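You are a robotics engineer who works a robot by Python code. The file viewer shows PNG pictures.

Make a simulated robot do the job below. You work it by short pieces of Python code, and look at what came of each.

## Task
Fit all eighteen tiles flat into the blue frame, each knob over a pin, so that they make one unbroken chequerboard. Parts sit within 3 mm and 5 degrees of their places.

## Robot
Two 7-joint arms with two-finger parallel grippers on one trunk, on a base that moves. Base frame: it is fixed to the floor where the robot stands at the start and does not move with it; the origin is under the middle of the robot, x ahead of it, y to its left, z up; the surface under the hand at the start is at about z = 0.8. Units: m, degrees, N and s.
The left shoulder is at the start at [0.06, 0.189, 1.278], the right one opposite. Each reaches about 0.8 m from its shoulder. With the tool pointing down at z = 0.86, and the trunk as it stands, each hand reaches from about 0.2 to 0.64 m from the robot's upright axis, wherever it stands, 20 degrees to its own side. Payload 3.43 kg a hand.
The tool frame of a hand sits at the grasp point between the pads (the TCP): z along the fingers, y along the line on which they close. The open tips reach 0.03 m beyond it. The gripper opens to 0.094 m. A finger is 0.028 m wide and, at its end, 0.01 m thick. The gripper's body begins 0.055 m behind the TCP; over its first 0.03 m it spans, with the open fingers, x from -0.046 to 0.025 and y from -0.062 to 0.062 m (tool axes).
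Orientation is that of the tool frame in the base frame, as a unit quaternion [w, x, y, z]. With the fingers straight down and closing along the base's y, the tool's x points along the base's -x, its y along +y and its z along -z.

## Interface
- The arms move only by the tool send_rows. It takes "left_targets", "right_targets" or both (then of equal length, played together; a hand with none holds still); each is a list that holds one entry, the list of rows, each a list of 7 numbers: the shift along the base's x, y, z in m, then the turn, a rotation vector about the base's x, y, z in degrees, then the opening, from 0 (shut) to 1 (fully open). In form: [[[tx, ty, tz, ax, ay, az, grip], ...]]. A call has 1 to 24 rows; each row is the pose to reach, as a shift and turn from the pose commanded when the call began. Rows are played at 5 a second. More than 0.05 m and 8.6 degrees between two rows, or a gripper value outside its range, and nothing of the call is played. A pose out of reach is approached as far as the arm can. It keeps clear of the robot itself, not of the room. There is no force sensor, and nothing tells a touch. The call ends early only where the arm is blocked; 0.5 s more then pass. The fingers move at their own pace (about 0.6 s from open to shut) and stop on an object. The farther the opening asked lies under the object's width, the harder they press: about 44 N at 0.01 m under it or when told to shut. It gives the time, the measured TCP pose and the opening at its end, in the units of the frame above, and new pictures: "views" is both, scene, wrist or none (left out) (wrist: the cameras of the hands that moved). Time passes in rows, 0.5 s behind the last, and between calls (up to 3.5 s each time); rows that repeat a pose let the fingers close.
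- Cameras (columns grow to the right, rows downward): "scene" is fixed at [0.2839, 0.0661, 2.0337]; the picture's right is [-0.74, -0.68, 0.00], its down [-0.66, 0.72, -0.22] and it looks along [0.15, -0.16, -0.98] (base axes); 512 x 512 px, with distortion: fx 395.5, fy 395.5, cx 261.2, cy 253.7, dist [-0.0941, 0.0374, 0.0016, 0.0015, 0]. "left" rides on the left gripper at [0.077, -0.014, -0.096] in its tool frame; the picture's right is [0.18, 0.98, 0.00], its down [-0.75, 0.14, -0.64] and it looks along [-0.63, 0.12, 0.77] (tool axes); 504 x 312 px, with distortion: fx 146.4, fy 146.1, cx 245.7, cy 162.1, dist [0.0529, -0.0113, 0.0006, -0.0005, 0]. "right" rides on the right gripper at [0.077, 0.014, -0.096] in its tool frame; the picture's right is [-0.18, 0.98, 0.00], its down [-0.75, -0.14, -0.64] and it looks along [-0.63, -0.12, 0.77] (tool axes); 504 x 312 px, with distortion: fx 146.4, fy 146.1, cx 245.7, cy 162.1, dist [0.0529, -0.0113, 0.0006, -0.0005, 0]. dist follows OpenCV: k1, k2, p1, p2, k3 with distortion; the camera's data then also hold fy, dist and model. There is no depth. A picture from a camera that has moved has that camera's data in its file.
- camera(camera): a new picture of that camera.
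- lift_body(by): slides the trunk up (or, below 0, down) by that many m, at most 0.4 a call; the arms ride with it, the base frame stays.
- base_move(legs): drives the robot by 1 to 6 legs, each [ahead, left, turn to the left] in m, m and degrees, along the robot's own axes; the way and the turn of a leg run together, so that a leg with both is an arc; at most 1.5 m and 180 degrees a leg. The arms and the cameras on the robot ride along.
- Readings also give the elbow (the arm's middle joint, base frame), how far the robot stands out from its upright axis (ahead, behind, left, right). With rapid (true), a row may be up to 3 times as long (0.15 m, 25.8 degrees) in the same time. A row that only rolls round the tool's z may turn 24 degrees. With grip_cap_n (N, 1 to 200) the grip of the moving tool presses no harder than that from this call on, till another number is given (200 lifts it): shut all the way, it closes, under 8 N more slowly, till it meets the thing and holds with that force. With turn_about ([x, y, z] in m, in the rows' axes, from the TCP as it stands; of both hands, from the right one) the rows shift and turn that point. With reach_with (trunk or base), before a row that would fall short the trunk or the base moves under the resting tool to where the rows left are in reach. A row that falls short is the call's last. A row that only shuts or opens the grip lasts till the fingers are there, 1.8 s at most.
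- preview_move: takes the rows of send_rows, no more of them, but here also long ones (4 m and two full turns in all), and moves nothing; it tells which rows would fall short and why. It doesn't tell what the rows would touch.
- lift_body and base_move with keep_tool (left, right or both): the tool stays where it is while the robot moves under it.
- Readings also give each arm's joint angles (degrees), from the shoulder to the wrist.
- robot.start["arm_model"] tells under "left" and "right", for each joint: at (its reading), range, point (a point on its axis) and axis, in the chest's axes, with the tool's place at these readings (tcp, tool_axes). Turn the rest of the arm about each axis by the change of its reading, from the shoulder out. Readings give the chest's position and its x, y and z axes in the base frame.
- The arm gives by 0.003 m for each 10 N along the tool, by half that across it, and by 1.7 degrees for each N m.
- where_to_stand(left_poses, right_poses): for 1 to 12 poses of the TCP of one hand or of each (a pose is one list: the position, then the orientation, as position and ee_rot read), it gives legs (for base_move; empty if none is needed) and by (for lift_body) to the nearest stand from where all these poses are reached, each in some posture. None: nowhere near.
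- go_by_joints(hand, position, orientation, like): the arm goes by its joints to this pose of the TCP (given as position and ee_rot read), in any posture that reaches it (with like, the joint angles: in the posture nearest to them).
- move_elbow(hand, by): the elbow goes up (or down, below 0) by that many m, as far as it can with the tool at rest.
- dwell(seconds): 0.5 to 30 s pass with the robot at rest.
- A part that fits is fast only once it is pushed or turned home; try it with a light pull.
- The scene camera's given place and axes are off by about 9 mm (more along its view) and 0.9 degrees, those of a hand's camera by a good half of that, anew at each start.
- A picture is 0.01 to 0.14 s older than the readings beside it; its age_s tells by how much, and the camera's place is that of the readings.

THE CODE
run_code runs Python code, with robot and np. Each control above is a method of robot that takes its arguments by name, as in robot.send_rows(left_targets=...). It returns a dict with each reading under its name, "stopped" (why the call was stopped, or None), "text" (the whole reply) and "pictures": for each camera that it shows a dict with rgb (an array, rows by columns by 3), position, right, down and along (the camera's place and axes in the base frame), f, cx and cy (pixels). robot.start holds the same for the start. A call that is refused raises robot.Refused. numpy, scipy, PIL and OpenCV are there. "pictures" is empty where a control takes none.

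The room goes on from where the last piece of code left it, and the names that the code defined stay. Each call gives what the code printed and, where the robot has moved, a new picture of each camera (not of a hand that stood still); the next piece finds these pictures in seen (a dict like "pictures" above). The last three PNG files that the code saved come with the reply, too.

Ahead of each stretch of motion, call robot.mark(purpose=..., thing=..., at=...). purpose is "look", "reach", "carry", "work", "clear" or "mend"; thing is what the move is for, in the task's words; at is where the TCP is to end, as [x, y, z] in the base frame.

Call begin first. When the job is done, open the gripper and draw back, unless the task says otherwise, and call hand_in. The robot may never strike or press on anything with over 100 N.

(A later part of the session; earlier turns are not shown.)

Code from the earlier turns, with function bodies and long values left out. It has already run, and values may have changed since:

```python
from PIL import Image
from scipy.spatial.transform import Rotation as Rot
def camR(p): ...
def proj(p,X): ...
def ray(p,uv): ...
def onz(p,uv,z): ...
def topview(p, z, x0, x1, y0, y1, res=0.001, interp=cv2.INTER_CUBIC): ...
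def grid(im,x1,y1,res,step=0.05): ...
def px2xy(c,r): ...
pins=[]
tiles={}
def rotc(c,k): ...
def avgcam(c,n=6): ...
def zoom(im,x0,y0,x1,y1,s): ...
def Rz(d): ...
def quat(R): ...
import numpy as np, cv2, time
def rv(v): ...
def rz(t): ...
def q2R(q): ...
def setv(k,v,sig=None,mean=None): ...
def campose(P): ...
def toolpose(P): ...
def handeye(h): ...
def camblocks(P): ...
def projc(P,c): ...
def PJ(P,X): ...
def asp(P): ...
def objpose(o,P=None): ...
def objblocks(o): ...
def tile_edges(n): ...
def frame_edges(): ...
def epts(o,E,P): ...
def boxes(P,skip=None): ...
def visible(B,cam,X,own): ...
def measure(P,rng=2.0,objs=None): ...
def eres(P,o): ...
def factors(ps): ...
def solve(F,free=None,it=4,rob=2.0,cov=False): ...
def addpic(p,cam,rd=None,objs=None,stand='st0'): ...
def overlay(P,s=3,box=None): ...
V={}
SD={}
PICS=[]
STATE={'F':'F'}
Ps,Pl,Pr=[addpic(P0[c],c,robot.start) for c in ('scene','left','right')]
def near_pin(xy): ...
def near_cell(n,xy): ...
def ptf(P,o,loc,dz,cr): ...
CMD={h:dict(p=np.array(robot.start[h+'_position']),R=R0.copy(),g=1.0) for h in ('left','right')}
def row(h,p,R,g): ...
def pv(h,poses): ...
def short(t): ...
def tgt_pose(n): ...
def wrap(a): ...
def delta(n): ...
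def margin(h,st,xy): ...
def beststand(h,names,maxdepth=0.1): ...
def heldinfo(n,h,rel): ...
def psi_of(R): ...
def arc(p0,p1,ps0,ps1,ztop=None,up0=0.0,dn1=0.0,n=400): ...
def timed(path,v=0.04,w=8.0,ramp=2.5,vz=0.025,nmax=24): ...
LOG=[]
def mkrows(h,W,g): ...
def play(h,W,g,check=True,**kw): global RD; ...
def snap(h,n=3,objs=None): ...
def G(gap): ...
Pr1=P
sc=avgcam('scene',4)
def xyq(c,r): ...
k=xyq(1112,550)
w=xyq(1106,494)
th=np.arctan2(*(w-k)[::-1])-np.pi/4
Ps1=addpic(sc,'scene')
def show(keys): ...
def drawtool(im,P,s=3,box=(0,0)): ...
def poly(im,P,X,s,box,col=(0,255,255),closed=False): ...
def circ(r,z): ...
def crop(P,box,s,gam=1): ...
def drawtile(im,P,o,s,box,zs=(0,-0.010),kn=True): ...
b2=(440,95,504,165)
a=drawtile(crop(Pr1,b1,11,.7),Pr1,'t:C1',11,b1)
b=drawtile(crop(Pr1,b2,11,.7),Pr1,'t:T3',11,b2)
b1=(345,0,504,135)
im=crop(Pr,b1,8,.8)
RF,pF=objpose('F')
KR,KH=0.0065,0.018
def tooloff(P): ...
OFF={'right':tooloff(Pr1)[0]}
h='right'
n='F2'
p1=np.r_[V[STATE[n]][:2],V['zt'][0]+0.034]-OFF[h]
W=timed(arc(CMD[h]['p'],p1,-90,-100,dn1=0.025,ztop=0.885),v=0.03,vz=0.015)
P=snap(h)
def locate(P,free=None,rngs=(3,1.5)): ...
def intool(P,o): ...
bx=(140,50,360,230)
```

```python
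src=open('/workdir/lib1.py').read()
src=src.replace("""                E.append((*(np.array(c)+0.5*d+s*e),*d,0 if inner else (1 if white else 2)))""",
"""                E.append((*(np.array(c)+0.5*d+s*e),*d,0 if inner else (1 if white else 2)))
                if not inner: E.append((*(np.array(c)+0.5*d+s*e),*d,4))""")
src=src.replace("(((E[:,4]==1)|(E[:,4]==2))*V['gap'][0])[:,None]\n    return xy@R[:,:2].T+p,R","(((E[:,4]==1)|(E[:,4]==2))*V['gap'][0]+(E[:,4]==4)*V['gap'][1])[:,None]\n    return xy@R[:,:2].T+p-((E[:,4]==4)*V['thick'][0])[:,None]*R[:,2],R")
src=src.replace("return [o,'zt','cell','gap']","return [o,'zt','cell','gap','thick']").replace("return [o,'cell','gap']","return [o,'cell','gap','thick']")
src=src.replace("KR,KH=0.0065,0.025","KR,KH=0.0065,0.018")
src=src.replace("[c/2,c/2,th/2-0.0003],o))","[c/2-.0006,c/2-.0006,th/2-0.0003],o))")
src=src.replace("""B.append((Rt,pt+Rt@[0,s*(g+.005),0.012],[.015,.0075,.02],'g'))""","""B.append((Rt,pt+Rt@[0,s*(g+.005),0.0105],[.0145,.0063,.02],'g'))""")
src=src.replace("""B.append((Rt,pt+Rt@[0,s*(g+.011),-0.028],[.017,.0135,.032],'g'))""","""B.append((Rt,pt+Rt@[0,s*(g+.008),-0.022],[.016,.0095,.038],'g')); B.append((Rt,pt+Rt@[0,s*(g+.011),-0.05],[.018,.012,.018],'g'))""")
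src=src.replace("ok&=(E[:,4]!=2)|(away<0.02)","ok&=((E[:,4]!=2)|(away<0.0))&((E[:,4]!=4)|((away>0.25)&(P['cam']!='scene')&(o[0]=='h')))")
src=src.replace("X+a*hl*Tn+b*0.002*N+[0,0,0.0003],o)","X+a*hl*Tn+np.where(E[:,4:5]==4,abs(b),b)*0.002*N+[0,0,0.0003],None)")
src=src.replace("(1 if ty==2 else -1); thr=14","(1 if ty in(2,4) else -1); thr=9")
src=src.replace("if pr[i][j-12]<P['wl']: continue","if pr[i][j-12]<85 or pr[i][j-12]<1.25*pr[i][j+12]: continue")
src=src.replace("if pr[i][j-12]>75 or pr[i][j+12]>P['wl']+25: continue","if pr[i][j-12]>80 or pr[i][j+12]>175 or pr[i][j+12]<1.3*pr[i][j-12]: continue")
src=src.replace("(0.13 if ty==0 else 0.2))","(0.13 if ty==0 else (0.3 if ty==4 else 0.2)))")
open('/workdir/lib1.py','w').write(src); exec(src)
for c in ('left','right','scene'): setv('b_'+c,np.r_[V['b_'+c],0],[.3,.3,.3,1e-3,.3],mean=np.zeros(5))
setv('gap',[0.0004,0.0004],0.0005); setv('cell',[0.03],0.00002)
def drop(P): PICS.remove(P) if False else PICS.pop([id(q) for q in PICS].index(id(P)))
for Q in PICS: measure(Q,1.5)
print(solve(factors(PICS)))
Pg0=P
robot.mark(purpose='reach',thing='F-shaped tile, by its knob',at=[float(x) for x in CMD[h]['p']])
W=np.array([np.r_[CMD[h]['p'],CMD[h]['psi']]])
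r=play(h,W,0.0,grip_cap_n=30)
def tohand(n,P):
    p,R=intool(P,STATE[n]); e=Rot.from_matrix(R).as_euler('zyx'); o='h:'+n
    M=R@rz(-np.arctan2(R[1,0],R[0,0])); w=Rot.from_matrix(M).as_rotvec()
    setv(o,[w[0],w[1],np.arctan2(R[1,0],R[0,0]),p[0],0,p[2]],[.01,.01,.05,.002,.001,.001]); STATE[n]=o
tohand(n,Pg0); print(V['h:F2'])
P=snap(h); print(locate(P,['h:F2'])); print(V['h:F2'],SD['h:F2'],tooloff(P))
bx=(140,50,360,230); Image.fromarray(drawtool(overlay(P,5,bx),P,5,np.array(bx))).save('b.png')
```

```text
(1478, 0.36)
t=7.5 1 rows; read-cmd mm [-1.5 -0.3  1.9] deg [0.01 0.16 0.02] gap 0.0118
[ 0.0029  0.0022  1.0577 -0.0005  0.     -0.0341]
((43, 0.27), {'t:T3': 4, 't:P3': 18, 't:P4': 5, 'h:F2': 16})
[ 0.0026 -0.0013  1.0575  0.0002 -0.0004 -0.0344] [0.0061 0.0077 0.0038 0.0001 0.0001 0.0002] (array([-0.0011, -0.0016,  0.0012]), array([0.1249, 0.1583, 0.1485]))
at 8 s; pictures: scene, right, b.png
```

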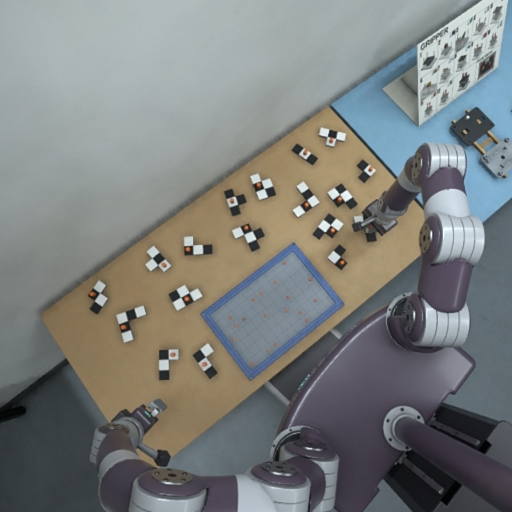

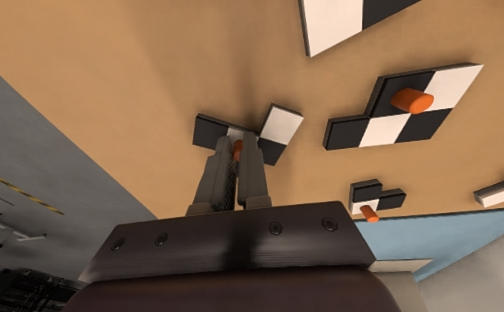

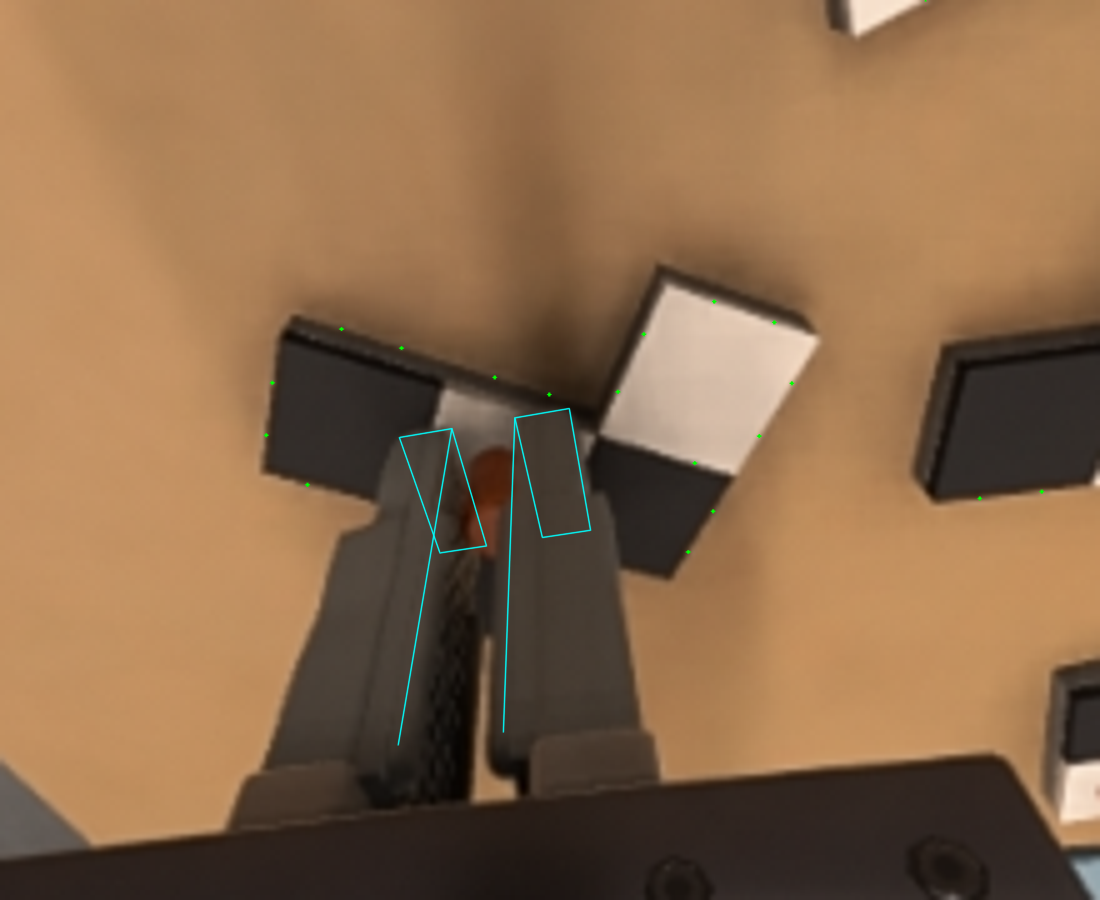

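```python
def goal(n,h,dz=0.0,off=None,dps=0.0):
    """commanded TCP position and turn that put the held tile dz above its seat"""
    p,th=tgt_pose(n); v=V[STATE[n]]; ps=th-np.degrees(v[2])
    return p+[0,0,dz]-Rz(ps)@v[3:]-(OFF[h] if off is None else off), ps-dps
def unwrap(ps,ref): return ref+wrap(ps-ref)
def carry(n,h,psref,dz=0.015):
    p1,ps=goal(n,h,dz); ps=unwrap(ps,psref)
    W=timed(arc(CMD[h]['p'],p1,CMD[h]['psi'],ps,ztop=0.912,up0=0.015,dn1=0.018),v=0.042,w=8.2,vz=0.022)
    robot.mark(purpose='carry',thing=NAME[n]+' tile, to its pin in the blue frame',at=[float(x) for x in goal(n,h)[0]])
    return play(h,W,0.0)
NAME={n:{'S':'S-shaped','V':'V-shaped','T':'T-shaped','L':'L-shaped','P':'P-shaped','F':'F-shaped','I':'straight','C':'small corner'}[n[0]] for n in tiles}
def seat_err(n,P):
    """held tile against its seat: shift in base axes, turn vector in degrees"""
    R,p=objpose(STATE[n],P); pt,th=tgt_pose(n)
    return p-pt, Rot.from_matrix(R@Rz(th).T).as_rotvec(degrees=True)
OFF[h]=np.array([-0.0012,-0.0014,0.0008])
r=carry('F2',h,20)
P=snap(h); print(locate(P,['h:F2'])); print(V['h:F2'],SD['h:F2'],tooloff(P)); print(seat_err('F2',P))
print(solve(factors(PICS)))
for Q in PICS: measure(Q,1.5)
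print(solve(factors(PICS)))
show(['he_right','cell','gap','zt','zf','thick','F','h:F2','b_right']); print(seat_err('F2',P),tooloff(P))
Image.fromarray(overlay(P,3)).save('b.png')
```

```text
t=12.5 20 rows; read-cmd mm [-3.3 -0.4  1. ] deg [ 0.02 -0.11 -0.04] gap 0.0118
((118, 0.35), {'F': 84, 't:L2': 2, 't:L3': 9, 't:P2': 4, 't:F1': 3, 't:V2': 3, 'h:F2': 13})
[ 0.0047  0.001   1.0593  0.0002 -0.0004 -0.0344] [0.0061 0.0079 0.0039 0.0001 0.0001 0.0002] (array([-0.0009,  0.0002,  0.0013]), array([0.0519, 0.0272, 0.1688]))
(array([0.0003, 0.0016, 0.0155]), array([0.2846, 0.1727, 0.2732]))
(1639, 0.36)
(1645, 0.36)
he_right [-0.0051 -0.0012  0.0023 -0.0003  0.0068  0.0064] [0.0011 0.0014 0.0015 0.0004 0.0004 0.0009]
cell [0.03] [0.]
gap [0.0004 0.0004] [0.     0.0003]
zt [0.8105] [0.0009]
zf [0.8076] [0.0009]
thick [0.011] [0.0006]
F [ 0.2048 -0.1617 -0.1651] [0.0004 0.0004 0.0016]
h:F2 [ 0.0029 -0.0009  1.0617  0.0007 -0.0006 -0.0342] [0.0051 0.0068 0.0037 0.0004 0.0004 0.0009]
b_right [ 0.1769  0.1383 -0.0242 -0.     -0.0142] [0.0177 0.0315 0.0378 0.001  0.268 ]
(array([0.0003, 0.0016, 0.0155]), array([0.2271, 0.0119, 0.1513])) (array([-0.003 ,  0.0002,  0.0014]), array([0.0515, 0.0015, 0.1175]))
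at 13 s; pictures: scene, right, b.png
```

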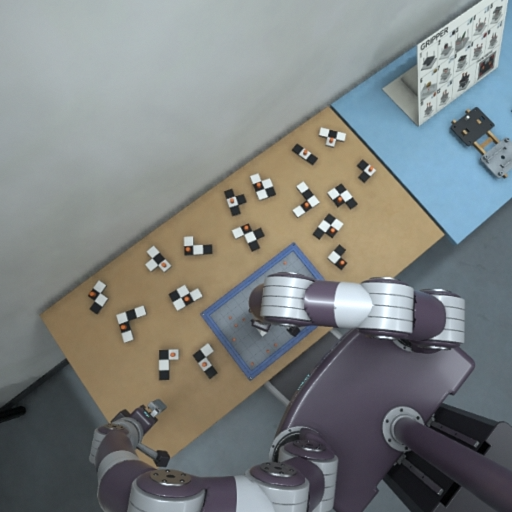

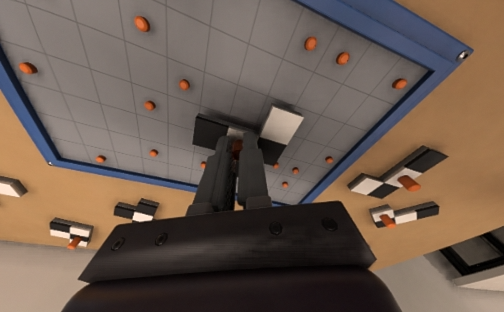

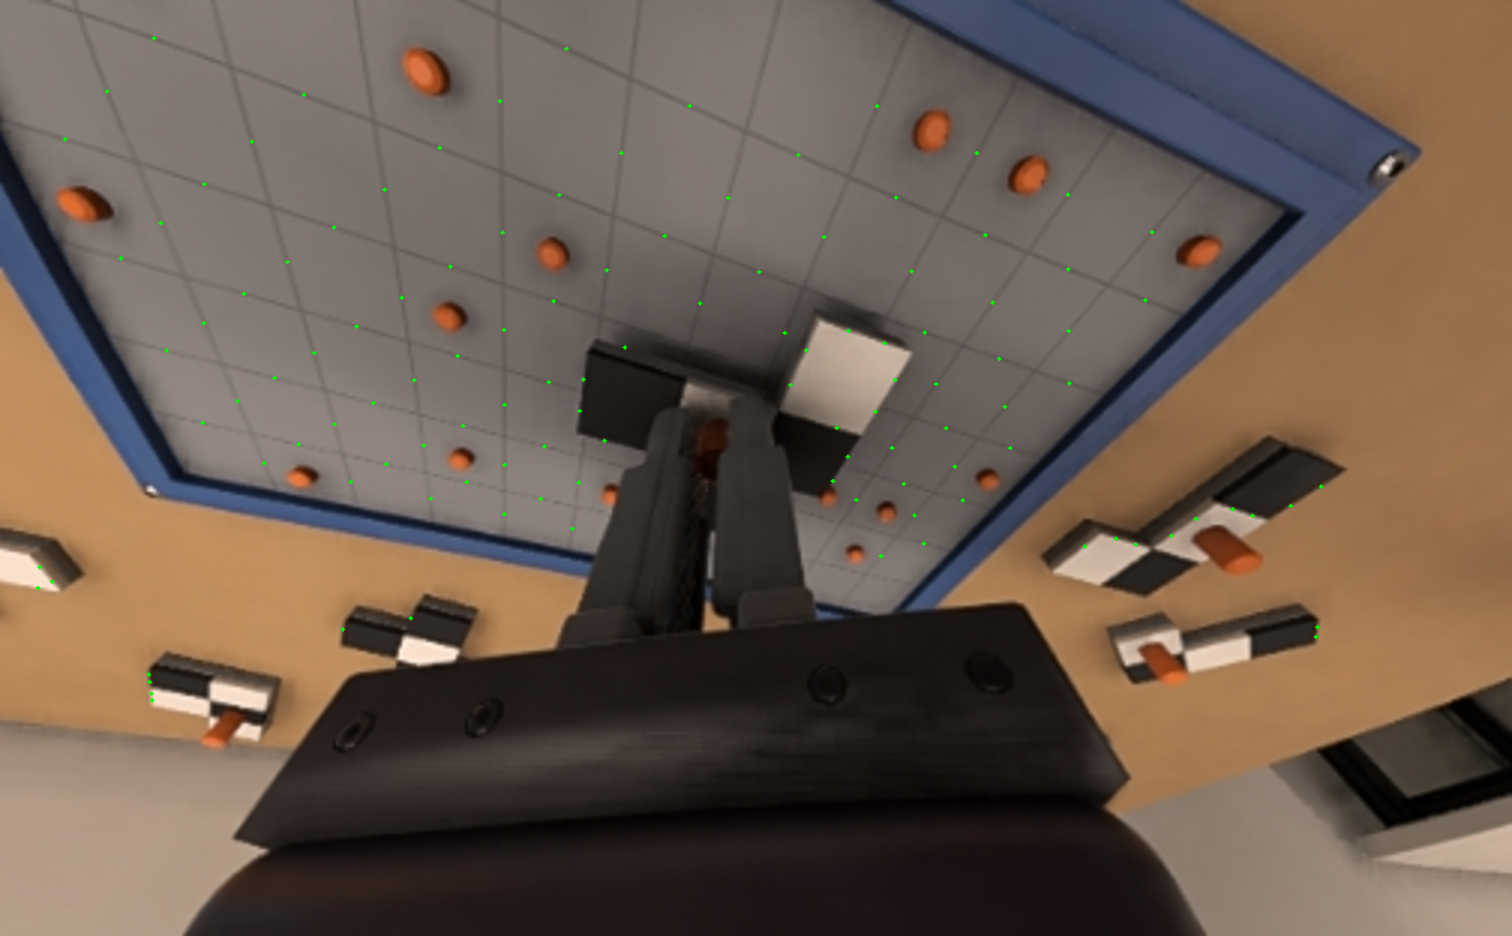

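```python
def toward(n,h,P,dz,steps=None):
    """rows that take the held tile to dz above its seat; the sideways part comes first"""
    e,w=seat_err(n,P); c=CMD[h]; p0=c['p']
    d=-e+[0,0,dz]; 
    fz=steps or (0.25,0.6,0.9,1.0)
    return np.array([[p0[0]+d[0],p0[1]+d[1],p0[2]+d[2]*f,c['psi']-w[2]] for f in fz])
def look(n,h,save=True):
    P=snap(h); s=locate(P,[STATE[n]]); e,w=seat_err(n,P)
    print(n,'fit',s[0],'own edges',s[1].get(STATE[n]),'| off seat mm',(e*1e3).round(2),'deg',w.round(2),'| in hand',(V[STATE[n]][3:]*1e3).round(2),np.degrees(V[STATE[n]][:3]).round(2),'sd yaw',np.degrees(SD[STATE[n]][2]).round(2))
    return P
W=toward('F2',h,P,0.006,(0.3,0.75,1.0))
r=play(h,W,0.0); P=look('F2',h); print(tooloff(P))
```

```text
t=13.5 3 rows; read-cmd mm [-3.7 -0.4  0.7] deg [ 0.02 -0.11  0.11] gap 0.0118
F2 fit (105, 0.28) own edges 13 | off seat mm [-0.13 -0.4   5.53] deg [0.16 0.13 0.11] | in hand [  0.68  -0.6  -34.15] [ 0.15  0.06 60.82] sd yaw 0.22
(array([-0.0031, -0.0001,  0.0009]), array([0.0402, 0.024 , 0.2415]))
at 14 s; pictures: scene, right
```

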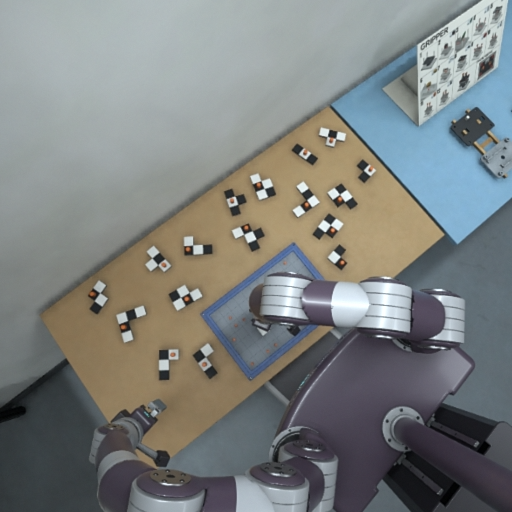

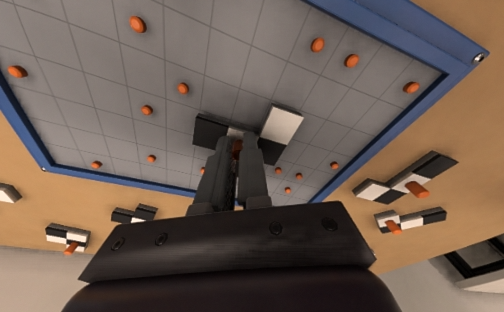

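```python
robot.mark(purpose='work',thing='F-shaped tile, pressed home on its pin',at=[float(x) for x in CMD[h]['p']-[0,0,.007]])
W=toward('F2',h,P,-0.0015,(0.35,0.75,1.0)); W[:,1]-=0.0001
r=play(h,W,0.0); P=look('F2',h); print(tooloff(P))
bx=(140,50,360,230); Image.fromarray(overlay(P,5,bx)).save('b.png')
```

```text
t=14.3 3 rows; read-cmd mm [-1.9  0.1  2.7] deg [0.   0.   0.22] gap 0.0118
F2 fit (105, 0.29) own edges 16 | off seat mm [ 0.77  0.41 -0.07] deg [-0.03  0.18  0.09] | in hand [  0.69  -0.63 -34.12] [ 0.03  0.08 60.82] sd yaw 0.22
(array([-0.0023,  0.0004,  0.0023]), array([-0.0247,  0.0979,  0.3347]))
at 14 s; pictures: scene, right, b.png
```

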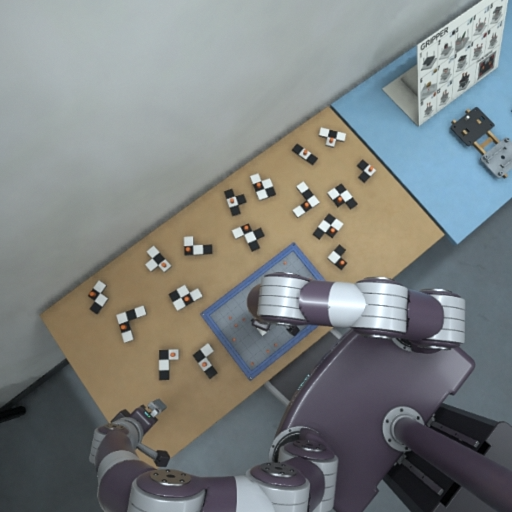

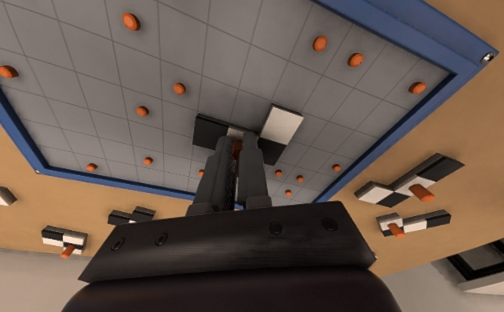

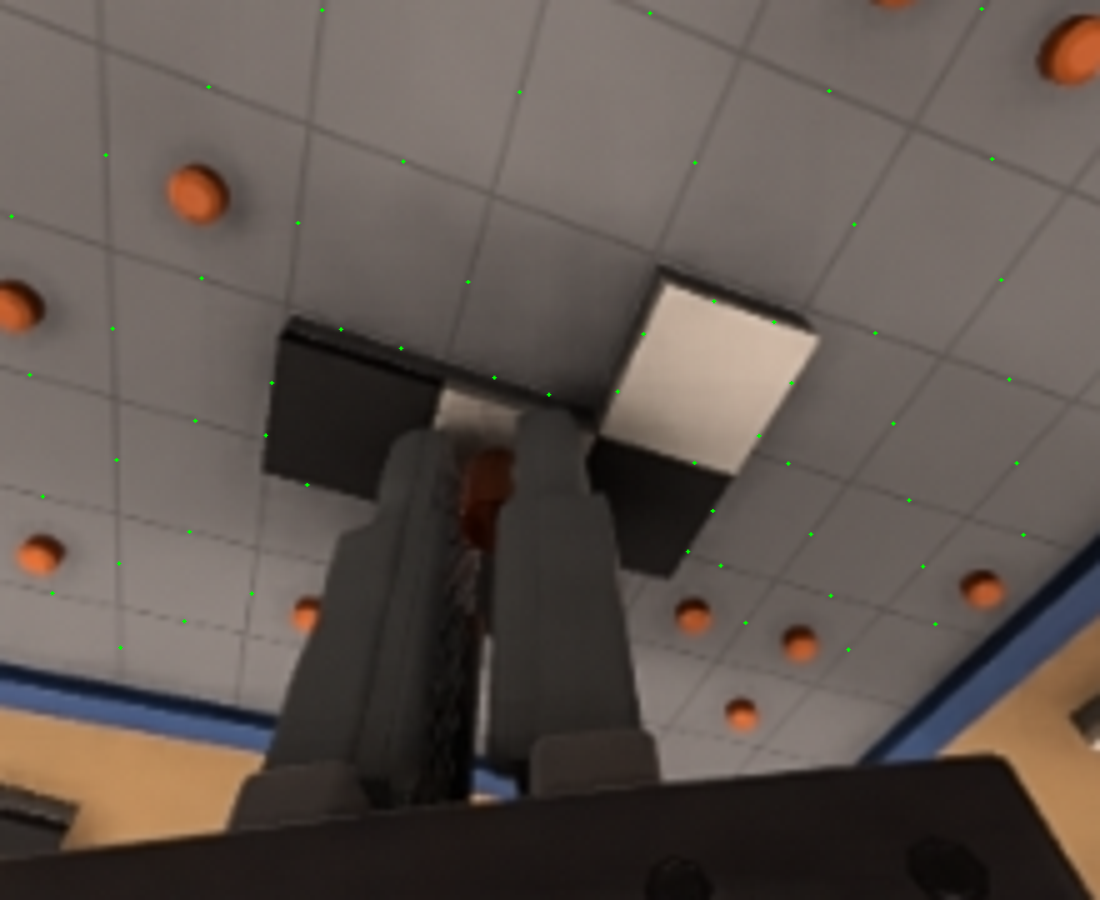

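```python
c=CMD[h]; W=np.array([np.r_[c['p']+[0,0,0.0014],c['psi']-0.05]])
r=play(h,W,0.0); P=look('F2',h); print(tooloff(P))
```

```text
t=14.6 1 rows; read-cmd mm [-1.9 -0.1  1.3] deg [0.   0.   0.27] gap 0.0118
F2 fit (105, 0.3) own edges 16 | off seat mm [ 0.8   0.33 -0.07] deg [0.01 0.16 0.12] | in hand [  0.7   -0.63 -34.12] [ 0.05  0.05 60.84] sd yaw 0.22
(array([-0.0023,  0.0003,  0.0009]), array([-0.0207,  0.0981,  0.3927]))
at 15 s; pictures: scene
```

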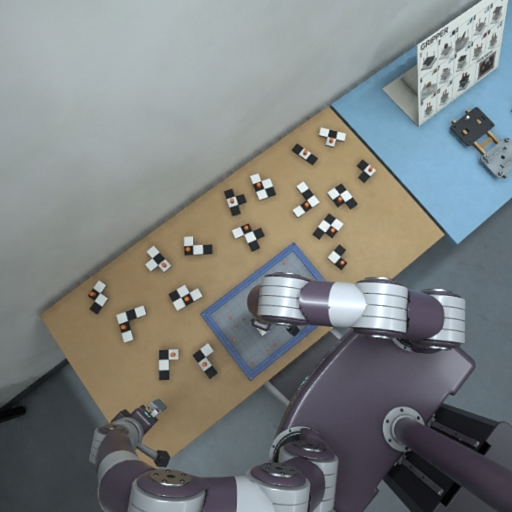

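```python
c=CMD[h]; W=np.array([np.r_[c['p']+[-0.0005,-0.0002,0.0002],c['psi']-0.1],np.r_[c['p']+[-0.0008,-0.00033,0.0001],c['psi']-0.12]])
r=play(h,W,0.0); P=look('F2',h); print(tooloff(P))
for L in LOG[-5:]: print(L[1]['p'],L[2]['right_joint angles'],L[2]['chest position'],L[2]['robot x, y, heading'])
```

```text
t=15.3 2 rows; read-cmd mm [-1.   0.1  0.7] deg [ 0.    0.   -0.19] gap 0.0118
F2 fit (108, 0.28) own edges 16 | off seat mm [ 0.57 -0.78 -0.08] deg [ 0.    0.15 -0.39] | in hand [  0.69  -0.61 -34.13] [ 0.06  0.02 60.8 ] sd yaw 0.22
(array([-0.0017, -0.0004,  0.0008]), array([-0.0493,  0.1141,  0.0446]))
[0.3256 0.0027 0.8668] [-36.0, 54.5, 32.1, 93.7, -3.1, -0.6, 19.4] [0.0019, 0.0015, 1.2775] [0.0007, -0.0008, -0.2]
[0.3253 0.0011 0.8574] [-35.8, 55.8, 33.3, 91.8, -2.2, -1.0, 18.3] [0.002, 0.0014, 1.2775] [0.0007, -0.0008, -0.2]
[0.3254 0.0014 0.8503] [-35.8, 59.0, 29.4, 93.1, -0.2, -1.7, 16.4] [0.0018, 0.0009, 1.2783] [0.0007, -0.0008, -0.2]
[0.3254 0.0014 0.8517] [-35.8, 59.1, 29.4, 93.1, -0.8, -1.7, 16.9] [0.0016, 0.0011, 1.2782] [0.0007, -0.0008, -0.2]
[0.3246 0.001  0.8518] [-35.6, 58.9, 29.6, 93.3, -0.5, -1.9, 17.0] [0.0017, 0.0013, 1.2782] [0.0007, -0.0008, -0.2]
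at 15 s; pictures: scene
```

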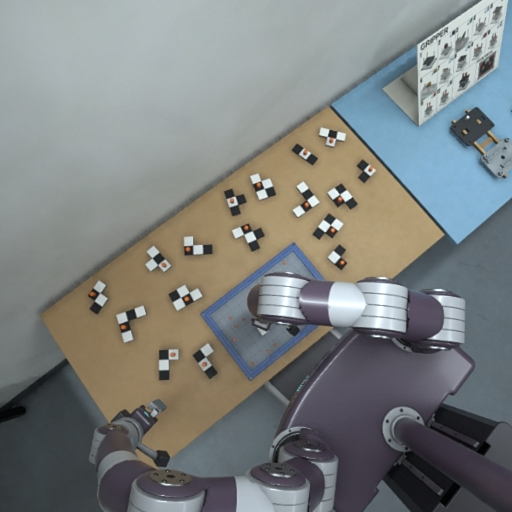

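```python
for L in LOG: print(L[2]['time'],L[2]['left_position'],L[2]['left_joint angles'],L[2]['chest position'],L[2]['chest axes'][2],'|',L[2]['right_joint angles'],L[2]['right_elbow'])
for Q in PICS:
    if 'cmd' in Q: print(Q['id'],((Q['pt']-Q['cmd']['p'])*1e3).round(2),(V[Q['id']][3:]*1e3).round(2),np.degrees(V[Q['id']][:3]).round(2),Q['age_s'])
r=robot.camera(camera='right'); print({k:v for k,v in r.items() if k!='pictures'})
print(open('now.json').read()[:1500])
```

```text
4.0 [0.3558, 0.3911, 1.0776] [34.5, 23.9, 22.3, 106.7, -0.1, 27.2, -34.4] [0.0013, -0.0006, 1.2761] [0.0011, -0.0007, 1.0] | [61.7, 57.9, 24.0, 84.1, -0.2, 14.1, 28.5] [0.2021, -0.4507, 1.35]
6.2 [0.3557, 0.3915, 1.0775] [34.5, 23.5, 22.9, 106.4, -0.1, 27.3, -34.4] [0.0015, -0.0002, 1.2759] [0.0012, -0.0003, 1.0] | [50.4, 60.6, 29.1, 93.7, 2.8, -3.4, 46.8] [0.2515, -0.418, 1.3216]
7.5 [0.3558, 0.3915, 1.0774] [34.5, 23.6, 22.9, 106.3, -0.1, 27.3, -34.4] [0.0013, -0.0002, 1.276] [0.0011, -0.0003, 1.0] | [50.4, 60.3, 29.5, 93.3, 0.3, -3.0, 49.3] [0.2493, -0.4172, 1.3228]
12.5 [0.3553, 0.3924, 1.0767] [34.5, 23.6, 22.9, 106.4, -0.1, 27.2, -34.4] [0.0019, 0.0015, 1.2775] [0.0014, 0.0014, 1.0] | [-36.0, 54.5, 32.1, 93.7, -3.1, -0.6, 19.4] [0.2963, -0.0181, 1.3459]
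13.5 [0.3553, 0.3923, 1.0767] [34.5, 23.5, 22.9, 106.4, -0.1, 27.2, -34.4] [0.002, 0.0014, 1.2775] [0.0015, 0.0013, 1.0] | [-35.8, 55.8, 33.3, 91.8, -2.2, -1.0, 18.3] [0.296, -0.019, 1.3336]
14.3 [0.3551, 0.3922, 1.0768] [34.5, 23.2, 23.7, 105.9, -0.1, 27.2, -34.4] [0.0018, 0.0009, 1.2783] [0.0013, 0.0013, 1.0] | [-35.8, 59.0, 29.4, 93.1, -0.2, -1.7, 16.4] [0.2982, -0.0153, 1.3292]
14.6 [0.3551, 0.3924, 1.0766] [34.5, 23.3, 23.7, 105.8, -0.1, 27.2, -34.4] [0.0016, 0.0011, 1.2782] [0.0012, 0.0014, 1.0] | [-35.8, 59.1, 29.4, 93.1, -0.8, -1.7, 16.9] [0.2982, -0.0153, 1.3292]
15.3 [0.3552, 0.3925, 1.0768] [34.5, 23.2, 23.7, 105.9, -0.1, 27.2, -34.3] [0.0017, 0.0013, 1.2782] [0.0013, 0.0016, 1.0] | [-35.6, 58.9, 29.6, 93.3, -0.5, -1.9, 17.0] [0.3016, -0.0178, 1.33]
n3 [-2.39 -0.89  0.82] [ 0.48 -0.04 -0.1 ] [ 0.02  0.04 -0.07] 0.04
n5 [-1.28 -1.63  0.94] [ 0.37  0.24 -0.14] [ 0.02 -0.02 -0.11] 0.052
n6 [-0.14 -1.13  1.33] [-0.73 -0.26 -0.03] [-0.08 -0.03  0.03] 0.053
n7 [-3.5   0.32  1.52] [ 0.49 -0.07 -0.12] [-0.07  0.06  0.12] 0.024
n8 [-2.68 -0.25  0.67] [-0.41  0.1   0.24] [-0.05 -0.   -0.1 ] 0.025
n9 [-3.41 -0.32  2.44] [ 1.12  0.75 -0.13] [ 0.01  0.05 -0.01] 0.025
n10 [-3.45 -0.5   1.01] [ 1.17  0.85 -0.1 ] [ 0.02  0.04 -0.03] 0.026
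n11 [-2.69 -1.19  0.78] [1.01 0.76 0.02] [-0.13  0.08 -0.02] 0.026
{'stopped': None, 'text': 'taken', 'taken': ''}
{"scene": "pics/143_scene", "right": "pics/143_right", "left": "pics/143_left"}
at 15 s; pictures: none, as the robot has not moved
```

```python
c=CMD[h]; e,w=seat_err('F2',P)
W=np.array([np.r_[c['p']-f*np.r_[e[:2],0],c['psi']-f*w[2]*0.8] for f in (0.5,0.9)])
r=play(h,W,0.0); P=look('F2',h); print(tooloff(P), r['right_joint angles'])
```

```text
t=16.0 2 rows; read-cmd mm [-1.8 -1.   0.4] deg [0.   0.   0.11] gap 0.0118
F2 fit (108, 0.22) own edges 16 | off seat mm [-0.61 -0.4  -0.09] deg [0.02 0.17 0.04] | in hand [  0.65  -0.62 -34.15] [ 0.09  0.04 60.75] sd yaw 0.22
(array([-0.0023, -0.0007,  0.0008]), array([-0.0562,  0.1017,  0.2478])) [-35.9, 58.9, 29.6, 93.3, 0.4, -1.9, 15.8]
at 16 s; pictures: scene
```

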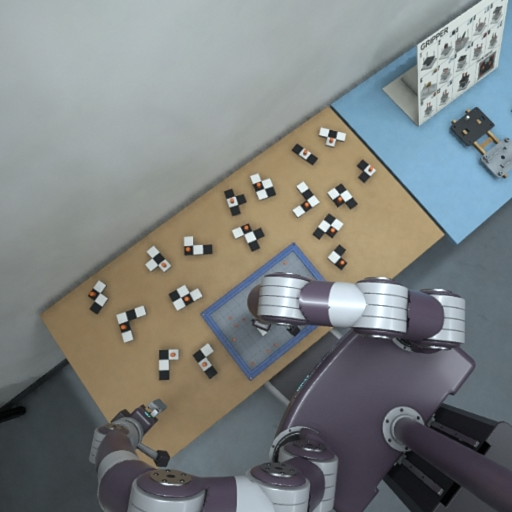

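```python
c=CMD[h]; e,w=seat_err('F2',P)
W=np.array([np.r_[c['p']-f*np.r_[e[:2],0],c['psi']] for f in (0.45,0.8)])
r=play(h,W,0.0)
for i in range(3):
    P=snap(h,1); locate(P,['h:F2']); e,w=seat_err('F2',P); print((e*1e3).round(2),w.round(2),P['age_s'],((P['pt']-CMD[h]['p'])*1e3).round(2))
    if i<2: drop(P)
print(tooloff(P), r['right_joint angles'])
```

```text
t=16.6 2 rows; read-cmd mm [-2.1 -0.2  0.6] deg [-0.02  0.11  0.11] gap 0.0118
[0.54 0.45 0.09] [-0.07  0.24  0.08] 0.027 [-2.97 -0.16  0.57]
[0.54 0.45 0.09] [-0.07  0.24  0.08] 0.027 [-2.97 -0.16  0.57]
[0.54 0.45 0.08] [-0.07  0.25  0.07] 0.027 [-2.97 -0.16  0.57]
(array([-0.0016, -0.0002,  0.001 ]), array([-0.1016,  0.197 ,  0.2778])) [-35.9, 59.0, 29.5, 93.1, 0.2, -1.5, 16.0]
at 17 s; pictures: scene
```

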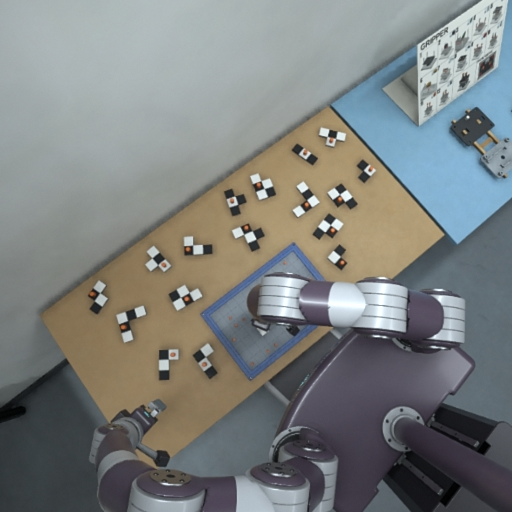

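```python
c=CMD[h]; e,w=seat_err('F2',P)
W=np.array([np.r_[c['p']-f*np.r_[e[:2],0],c['psi']] for f in (0.15,0.3,0.45)])
r=play(h,W,0.0); P=look('F2',h); print(tooloff(P), r['right_joint angles'])
```

```text
t=17.3 3 rows; read-cmd mm [-1.9 -0.1  0.4] deg [0.   0.   0.11] gap 0.0118
F2 fit (106, 0.33) own edges 16 | off seat mm [ 0.56  0.43 -0.07] deg [-0.03  0.18  0.08] | in hand [  0.69  -0.62 -34.13] [ 0.05  0.02 60.76] sd yaw 0.22
(array([-0.0014, -0.    ,  0.0008]), array([-0.0725,  0.1508,  0.2739])) [-35.9, 59.0, 29.5, 93.1, 0.2, -1.7, 16.0]
at 17 s; pictures: scene
```

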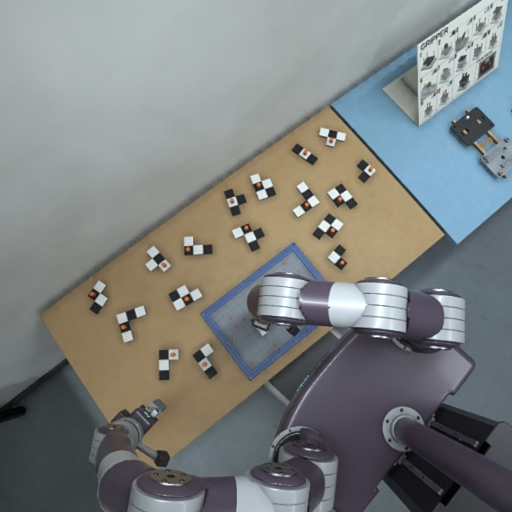

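```python
def toplaced(n,P):
    R,p=objpose(STATE[n],P); RF,pF=objpose('F'); t=tiles[n]; pt,th=tgt_pose(n)
    w=Rot.from_matrix(R@Rz(th).T).as_rotvec(); d=RF.T@(p-pt); o='p:'+n
    setv(o,[0,0,w[2],d[0],d[1],0],[.0005,.0005,.01,.0005,.0005,.00003]); STATE[n]=o
def release(n,h,P,gap=0.024,up=0.024):
    c=CMD[h]; toplaced(n,P)
    W=np.array([np.r_[c['p']+[0,0,z],c['psi']] for z in (0,0.006,0.018,up)])
    robot.mark(purpose='clear',thing=NAME[n]+' tile',at=[float(x) for x in W[-1,:3]])
    return play(h,W,G(gap))
def pshow(ns=None):
    for n,o in STATE.items():
        if o[0]=='p' and (ns is None or n in ns): print(' ',n,'a,b mm',(V[o][3:5]*1e3).round(2),'deg',np.degrees(V[o][2]).round(2),end=';')
    print()
r=release('F2',h,P)
P=snap(h); print(locate(P,['p:F2'])); pshow(); print(tooloff(P))
Q=[q for q in PICS if q['id']=='n7'][0]
RF,pF=objpose('F')
def frameview(P,z,a0,a1,b0,b1,res):
    RF,pF=objpose('F'); a,b=np.meshgrid(np.arange(a1,a0,-res),np.arange(b1,b0,-res),indexing='ij')
    X=np.stack([a,b,np.full(a.shape,z)],-1)@RF.T+pF; uv=proj(asp(P),X).astype(np.float32)
    return cv2.remap(P['rgb'],uv[...,0],uv[...,1],cv2.INTER_CUBIC)
def fg(x,y,z): return np.array([x,y,z])@RF.T+pF
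bx=(290,0,504,130); im=crop(Q,bx,7,.7); t=np.linspace(0,1,30)[:,None]
for m,z,col in ((0,0,(0,255,0)),(0.0005,0.009,(255,255,0)),(0.0085,0.009,(255,0,0)),(0.0205,0,(0,255,255))):
    poly(im,Q,np.vstack([[-.015-m,.2,z]+t*[0,.115+m,0],[-.015-m,.315+m,z]+t*[.21,0,0]])@RF.T+pF,7,bx,col)
Image.fromarray(im).save('b.png')
```

```text
t=18.8 4 rows; read-cmd mm [-1.3 -0.9  2.2] deg [-0.02  0.11  0.11] gap 0.0237
((123, 0.35), {'F': 81, 't:L2': 2, 't:L3': 11, 't:P2': 4, 't:F1': 3, 't:V2': 5, 'p:F2': 17})
  F2 a,b mm [0.08 0.25] deg 0.03;
(array([-0.0022, -0.0003,  0.0007]), array([-0.0887,  0.1097,  0.2609]))
at 19 s; pictures: scene, right, b.png
```

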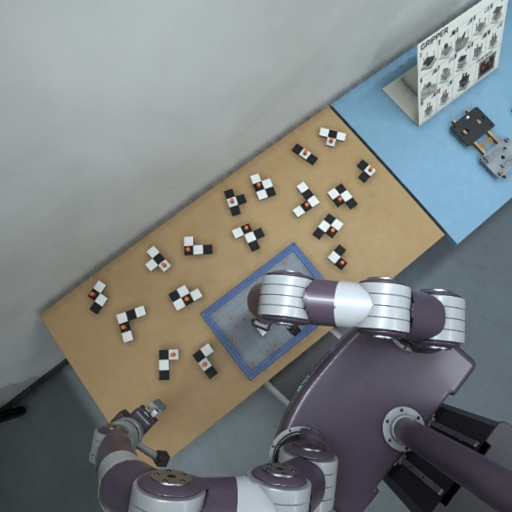

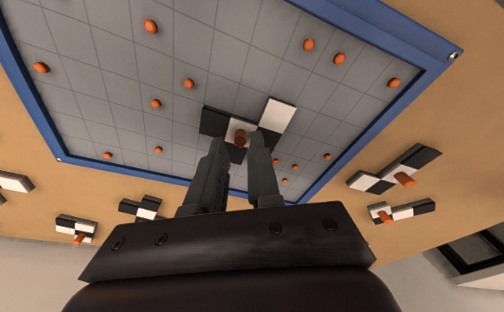

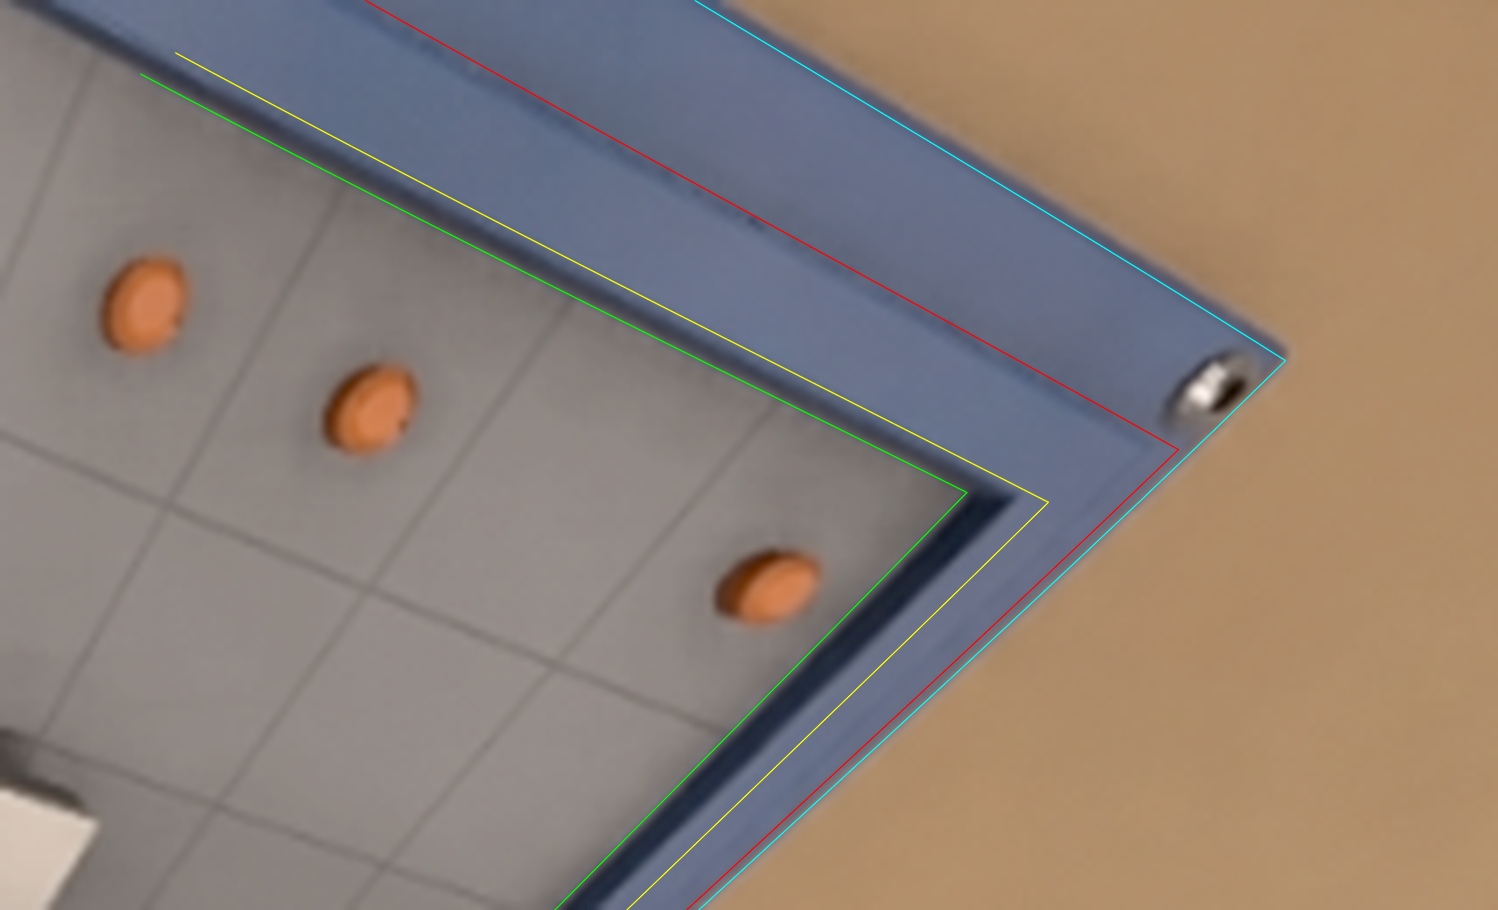

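```python
src=open('/workdir/lib1.py').read()
src=src.replace("""            if b<10: E.append((a,b+.5,0,1,3))
""","""            if b<10: E.append((a,b+.5,0,1,3))
            for d,on in (((-1,0),a==0),((1,0),a==6),((0,-1),b==0),((0,1),b==10)):
                if on:
                    for ty in (5,6): E.append((a+d[0]/2,b+d[1]/2,*d,ty))
""")
src=src.replace("    xy=E[:,:2]*c-","""    if o=='F':
        w=V['wall']; m5=E[:,4]==5; m6=E[:,4]==6
        return np.c_[E[:,:2]*c+E[:,2:4]*(m5*w[0]+m6*w[2])[:,None],m5*w[1]+m6*w[3]]@R.T+p,R
    xy=E[:,:2]*c-""")
src=src.replace("return ['F','zf','cell']","return ['F','zf','cell','wall']")
src=src.replace("""((-.5-.2,5,.2,5.9),(6.7,5,.2,5.9),(3,-.7,3.9,.2),(3,10.7,3.9,.2))""","""((-.65,5,.135,5.78),(6.65,5,.135,5.78),(3,-.65,3.78,.135),(3,10.65,3.78,.135))""").replace("p+R@[a*c,b*c,0.002],[ha*c,hb*c,.005]","p+R@[a*c,b*c,0.002],[ha*c,hb*c,.0038]")
src=src.replace("        if not ok.any(): continue\n        E,X,N,Tn=E[ok],X[ok],N[ok],Tn[ok]\n        ok=np.ones(len(E),bool)\n",
"        ok&=((E[:,4]!=5)|(away<-0.35))&((E[:,4]!=6)|(away<-0.02))\n        if not ok.any(): continue\n        E,X,N,Tn=E[ok],X[ok],N[ok],Tn[ok]\n        ok=np.ones(len(E),bool)\n        if o=='F': ok&=(E[:,4]!=5)|visible(B,pc,X-N*0.001-[0,0,0.004],None)\n")
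src=src.replace("(1 if ty in(2,4) else -1); thr=9","(1 if ty in(2,4,5,6) else -1); thr=9")
src=src.replace("            elif ty<2:","""            elif ty>4:
                a_=map_coordinates(P['rb'],[Q[i,j-14,:,1],Q[i,j-14,:,0]],order=1).mean(); b_=map_coordinates(P['rb'],[Q[i,j+14,:,1],Q[i,j+14,:,0]],order=1).mean()
                if (ty==5 and b_>-12) or (ty==6 and (a_>0 or b_<25)): continue
            elif ty<2:""")
src=src.replace("(0.3 if ty==4 else 0.2)","(0.3 if ty>=4 else 0.2)")
src=src.replace("P['wl']=150","P['rb']=f[...,0]-f[...,2]")
open('/workdir/lib1.py','w').write(src); exec(src)
for Q in PICS: Q['rb']=Q['rgb'][...,0].astype(np.float32)-Q['rgb'][...,2]
for c in ('left','right','scene'): setv('b_'+c,np.r_[V['b_'+c],0,0],[.3,.3,.3,1e-3,.3,.1,.1],mean=np.zeros(7))
setv('wall',[0.0004,0.006,0.0212,0.0],[.001,.002,.002,.002])
for Q in [q for q in PICS if q['id'] in('n9','n10','n11','n12','n13')]: drop(Q)
NID=[100]
src=src.replace("P['id']='n%d'%len(PICS)","NID[0]+=1; P['id']='n%d'%NID[0]"); open('/workdir/lib1.py','w').write(src); exec(src)
print([q['id'] for q in PICS])
for i in range(2):
    for Q in PICS: measure(Q,1.5)
    print(solve(factors(PICS),it=3))
show(['he_right','cell','gap','zt','zf','thick','wall','F','h:F2','p:F2','b_right'])
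Image.fromarray(overlay(P,2)).save('b.png')
for n in ('F1','C2','P4','P3','V2','C1'):
    th=np.degrees(V['t:'+n][2]); print(n,round(th),round(delta(n)),' '.join('%d:%.2f'%(ps,heldinfo(n,'right',ps-th)) for ps in range(-150,151,30)))
```

```text
['n0', 'n1', 'n2', 'n3', 'n4', 'n5', 'n6', 'n7', 'n8', 'n14', 'n15']
(2175, 0.35)
(2129, 0.35)
he_right [-0.0053 -0.0006  0.003  -0.0003  0.0068  0.0063] [0.0009 0.0011 0.0013 0.0003 0.0003 0.0009]
cell [0.03] [0.]
gap [0.0004 0.0004] [0.     0.0003]
zt [0.8104] [0.0009]
zf [0.8075] [0.0009]
thick [0.0107] [0.0003]
wall [ 0.0005  0.0063  0.0217 -0.001 ] [0.0008 0.0013 0.0001 0.0001]
F [ 0.2045 -0.1617 -0.1648] [0.0003 0.0003 0.0014]
h:F2 [ 0.0003 -0.0013  1.0604  0.0007 -0.0007 -0.0341] [0.0041 0.0056 0.003  0.0003 0.0004 0.0009]
p:F2 [ 0.      0.      0.0004  0.0001  0.0003 -0.    ] [0.0005 0.0005 0.0024 0.0001 0.0001 0.    ]
b_right [ 0.1749  0.1346 -0.0265 -0.     -0.0078  0.     -0.0193] [0.0168 0.0304 0.0352 0.001  0.2581 0.1    0.074 ]
F1 -23 -77 -150:0.16 -120:0.08 -90:0.06 -60:0.06 -30:0.05 0:0.06 30:0.07 60:0.10 90:0.12 120:0.15 150:0.09
C2 1 -10 -150:0.09 -120:0.10 -90:0.13 -60:0.93 -30:0.64 0:9.00 30:0.64 60:0.17 90:0.20 120:0.12 150:0.10
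P4 4 -104 -150:0.06 -120:0.08 -90:0.09 -60:0.20 -30:0.19 0:0.09 30:0.11 60:0.15 90:0.12 120:0.07 150:0.07
P3 -12 93 -150:0.12 -120:0.12 -90:0.11 -60:0.09 -30:0.29 0:0.18 30:0.09 60:0.07 90:0.06 120:0.05 150:0.06
V2 -12 3 -150:0.06 -120:0.06 -90:0.07 -60:0.22 -30:0.19 0:0.09 30:0.07 60:0.09 90:0.08 120:0.08 150:0.06
C1 0 81 -150:0.10 -120:0.10 -90:0.09 -60:0.11 -30:0.21 0:0.28 30:0.21 60:9.00 90:0.94 120:0.28 150:0.22
at 19 s; pictures: b.png
```

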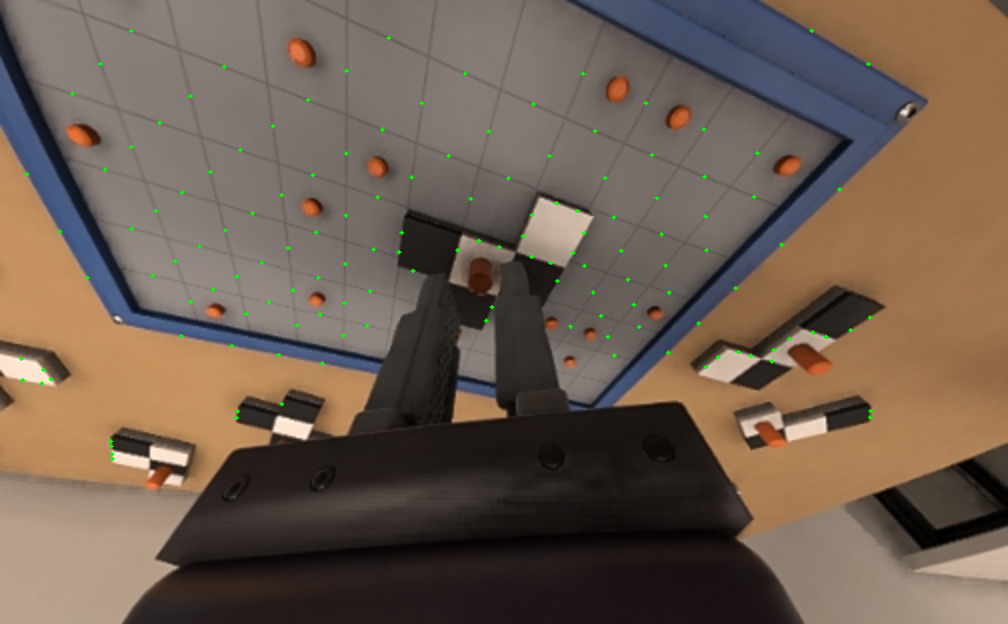

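```python
def recheck(ns):
    Q=snap('scene',2); measure(Q,1.5); out={}
    for n in ns:
        o=STATE[n]; out[n]=(len(Q['obs'].get(o,[])), None if o not in Q['obs'] else round(float(np.median(np.abs(eres(Q,o)))),2))
    drop(Q); print('scene check',out); return out
def reach(n,h,ps,gap=0.032,off=None,ztop=0.888):
    p1=np.r_[V[STATE[n]][:2],V['zt'][0]+0.034]-(OFF[h] if off is None else off)
    W=timed(arc(CMD[h]['p'],p1,CMD[h]['psi'],ps,ztop=ztop,dn1=0.024),v=0.042,w=8.2,vz=0.02)
    robot.mark(purpose='reach',thing=NAME[n]+' tile, by its knob',at=[float(x) for x in p1])
    play(h,W,np.linspace(CMD[h]['g'],G(gap),len(W)+1)[1:])
    P=snap(h); s=locate(P); o=STATE[n]
    res=np.median(np.abs(eres(P,o))) if o in P['obs'] else 99
    k=intool(P,o)[0]; print(n,'fit',s[0],'own',s[1].get(o),round(float(res),2),'knob in tool mm',(k*1e3).round(1),'cmd err',(tooloff(P)[0]*1e3).round(1))
    ok=s[1].get(o,0)>=5 and res<1.5 and abs(k[0])<0.004 and abs(k[1])<0.003 and -0.0365<k[2]<-0.032
    return P,ok
def grasp(n,h,P0):
    c=CMD[h]; r=play(h,np.array([np.r_[c['p'],c['psi']]]),0.0,grip_cap_n=30)
    assert 0.009<r[h+'_finger_gap']<0.015
    tohand(n,P0); P=snap(h); s=locate(P,[STATE[n]]); v=V[STATE[n]]
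    print(n,'held',s[0],s[1].get(STATE[n]),(v[3:]*1e3).round(2),np.degrees(v[:3]).round(2)); return P
OFF[h]=np.array([-0.0018,-0.0006,0.0009])
recheck(['F1']); P,ok=reach('F1',h,15); print(ok)
```

```text
scene check {'F1': (24, 0.28)}
t=21.7 12 rows; read-cmd mm [-0.5  0.9 -0.7] deg [-0.26  0.2  -0.18] gap 0.0311
F1 fit (43, 0.54) own 14 0.31 knob in tool mm [ -0.8  -0.7 -32.6] cmd err [-1.1  0.4 -0.5]
True
at 22 s; pictures: scene, right
```

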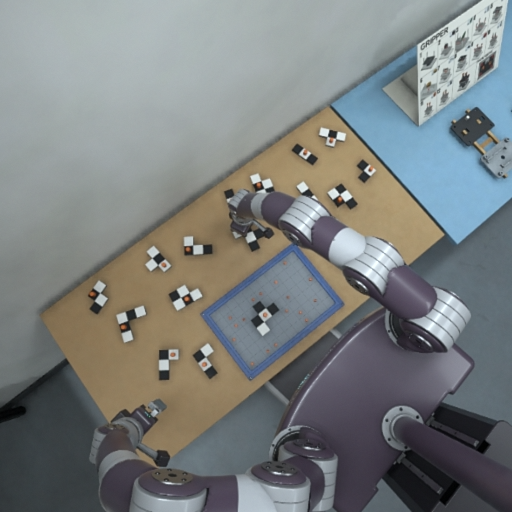

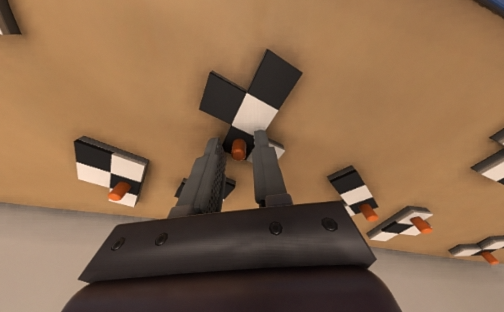

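```python
def look(n,h,nb=True):
    P=snap(h); pl=[o for o in STATE.values() if o[0]=='p']
    s=locate(P,[STATE[n]]+(pl if nb else [])); e,w=seat_err(n,P); RF,_=objpose('F'); v=V[STATE[n]]
    print(n,'fit',s[0],'own',s[1].get(STATE[n]),'F',s[1].get('F'),'| off seat a,b,z mm',(RF.T@e*1e3).round(2),'deg',(RF.T@w).round(2),'| in hand',(v[3:]*1e3).round(2),np.degrees(v[:3]).round(2),'sd',np.degrees(SD[STATE[n]][2]).round(2),'| cmd err',(tooloff(P)[0]*1e3).round(1),tooloff(P)[1][2].round(2))
    return P
P=grasp('F1',h,P)
OFF[h]=np.array([-0.0023,-0.0003,0.0009])
carry('F1',h,-62,dz=0.0145); P=look('F1',h); pshow()
```

```text
t=22.8 1 rows; read-cmd mm [-0.2  1.2 -0.5] deg [-0.14  0.21 -0.18] gap 0.0118
F1 held (48, 0.33) 19 [ -0.8   -0.64 -32.75] [  0.09  -0.04 -37.32]
t=26.1 15 rows; read-cmd mm [-3.5  0.4 -0. ] deg [-0.12 -0.2  -0.04] gap 0.0118
F1 fit (96, 0.43) own 17 F 52 | off seat a,b,z mm [ 0.42 -0.12 13.46] deg [-0.18 -0.16  0.14] | in hand [ -0.76  -0.66 -32.82] [  0.01  -0.09 -37.27] sd 0.18 | cmd err [-2.  -0.4 -0.1] 0.09
  F2 a,b mm [0.4 0.3] deg 0.05;
at 26 s; pictures: scene, right
```

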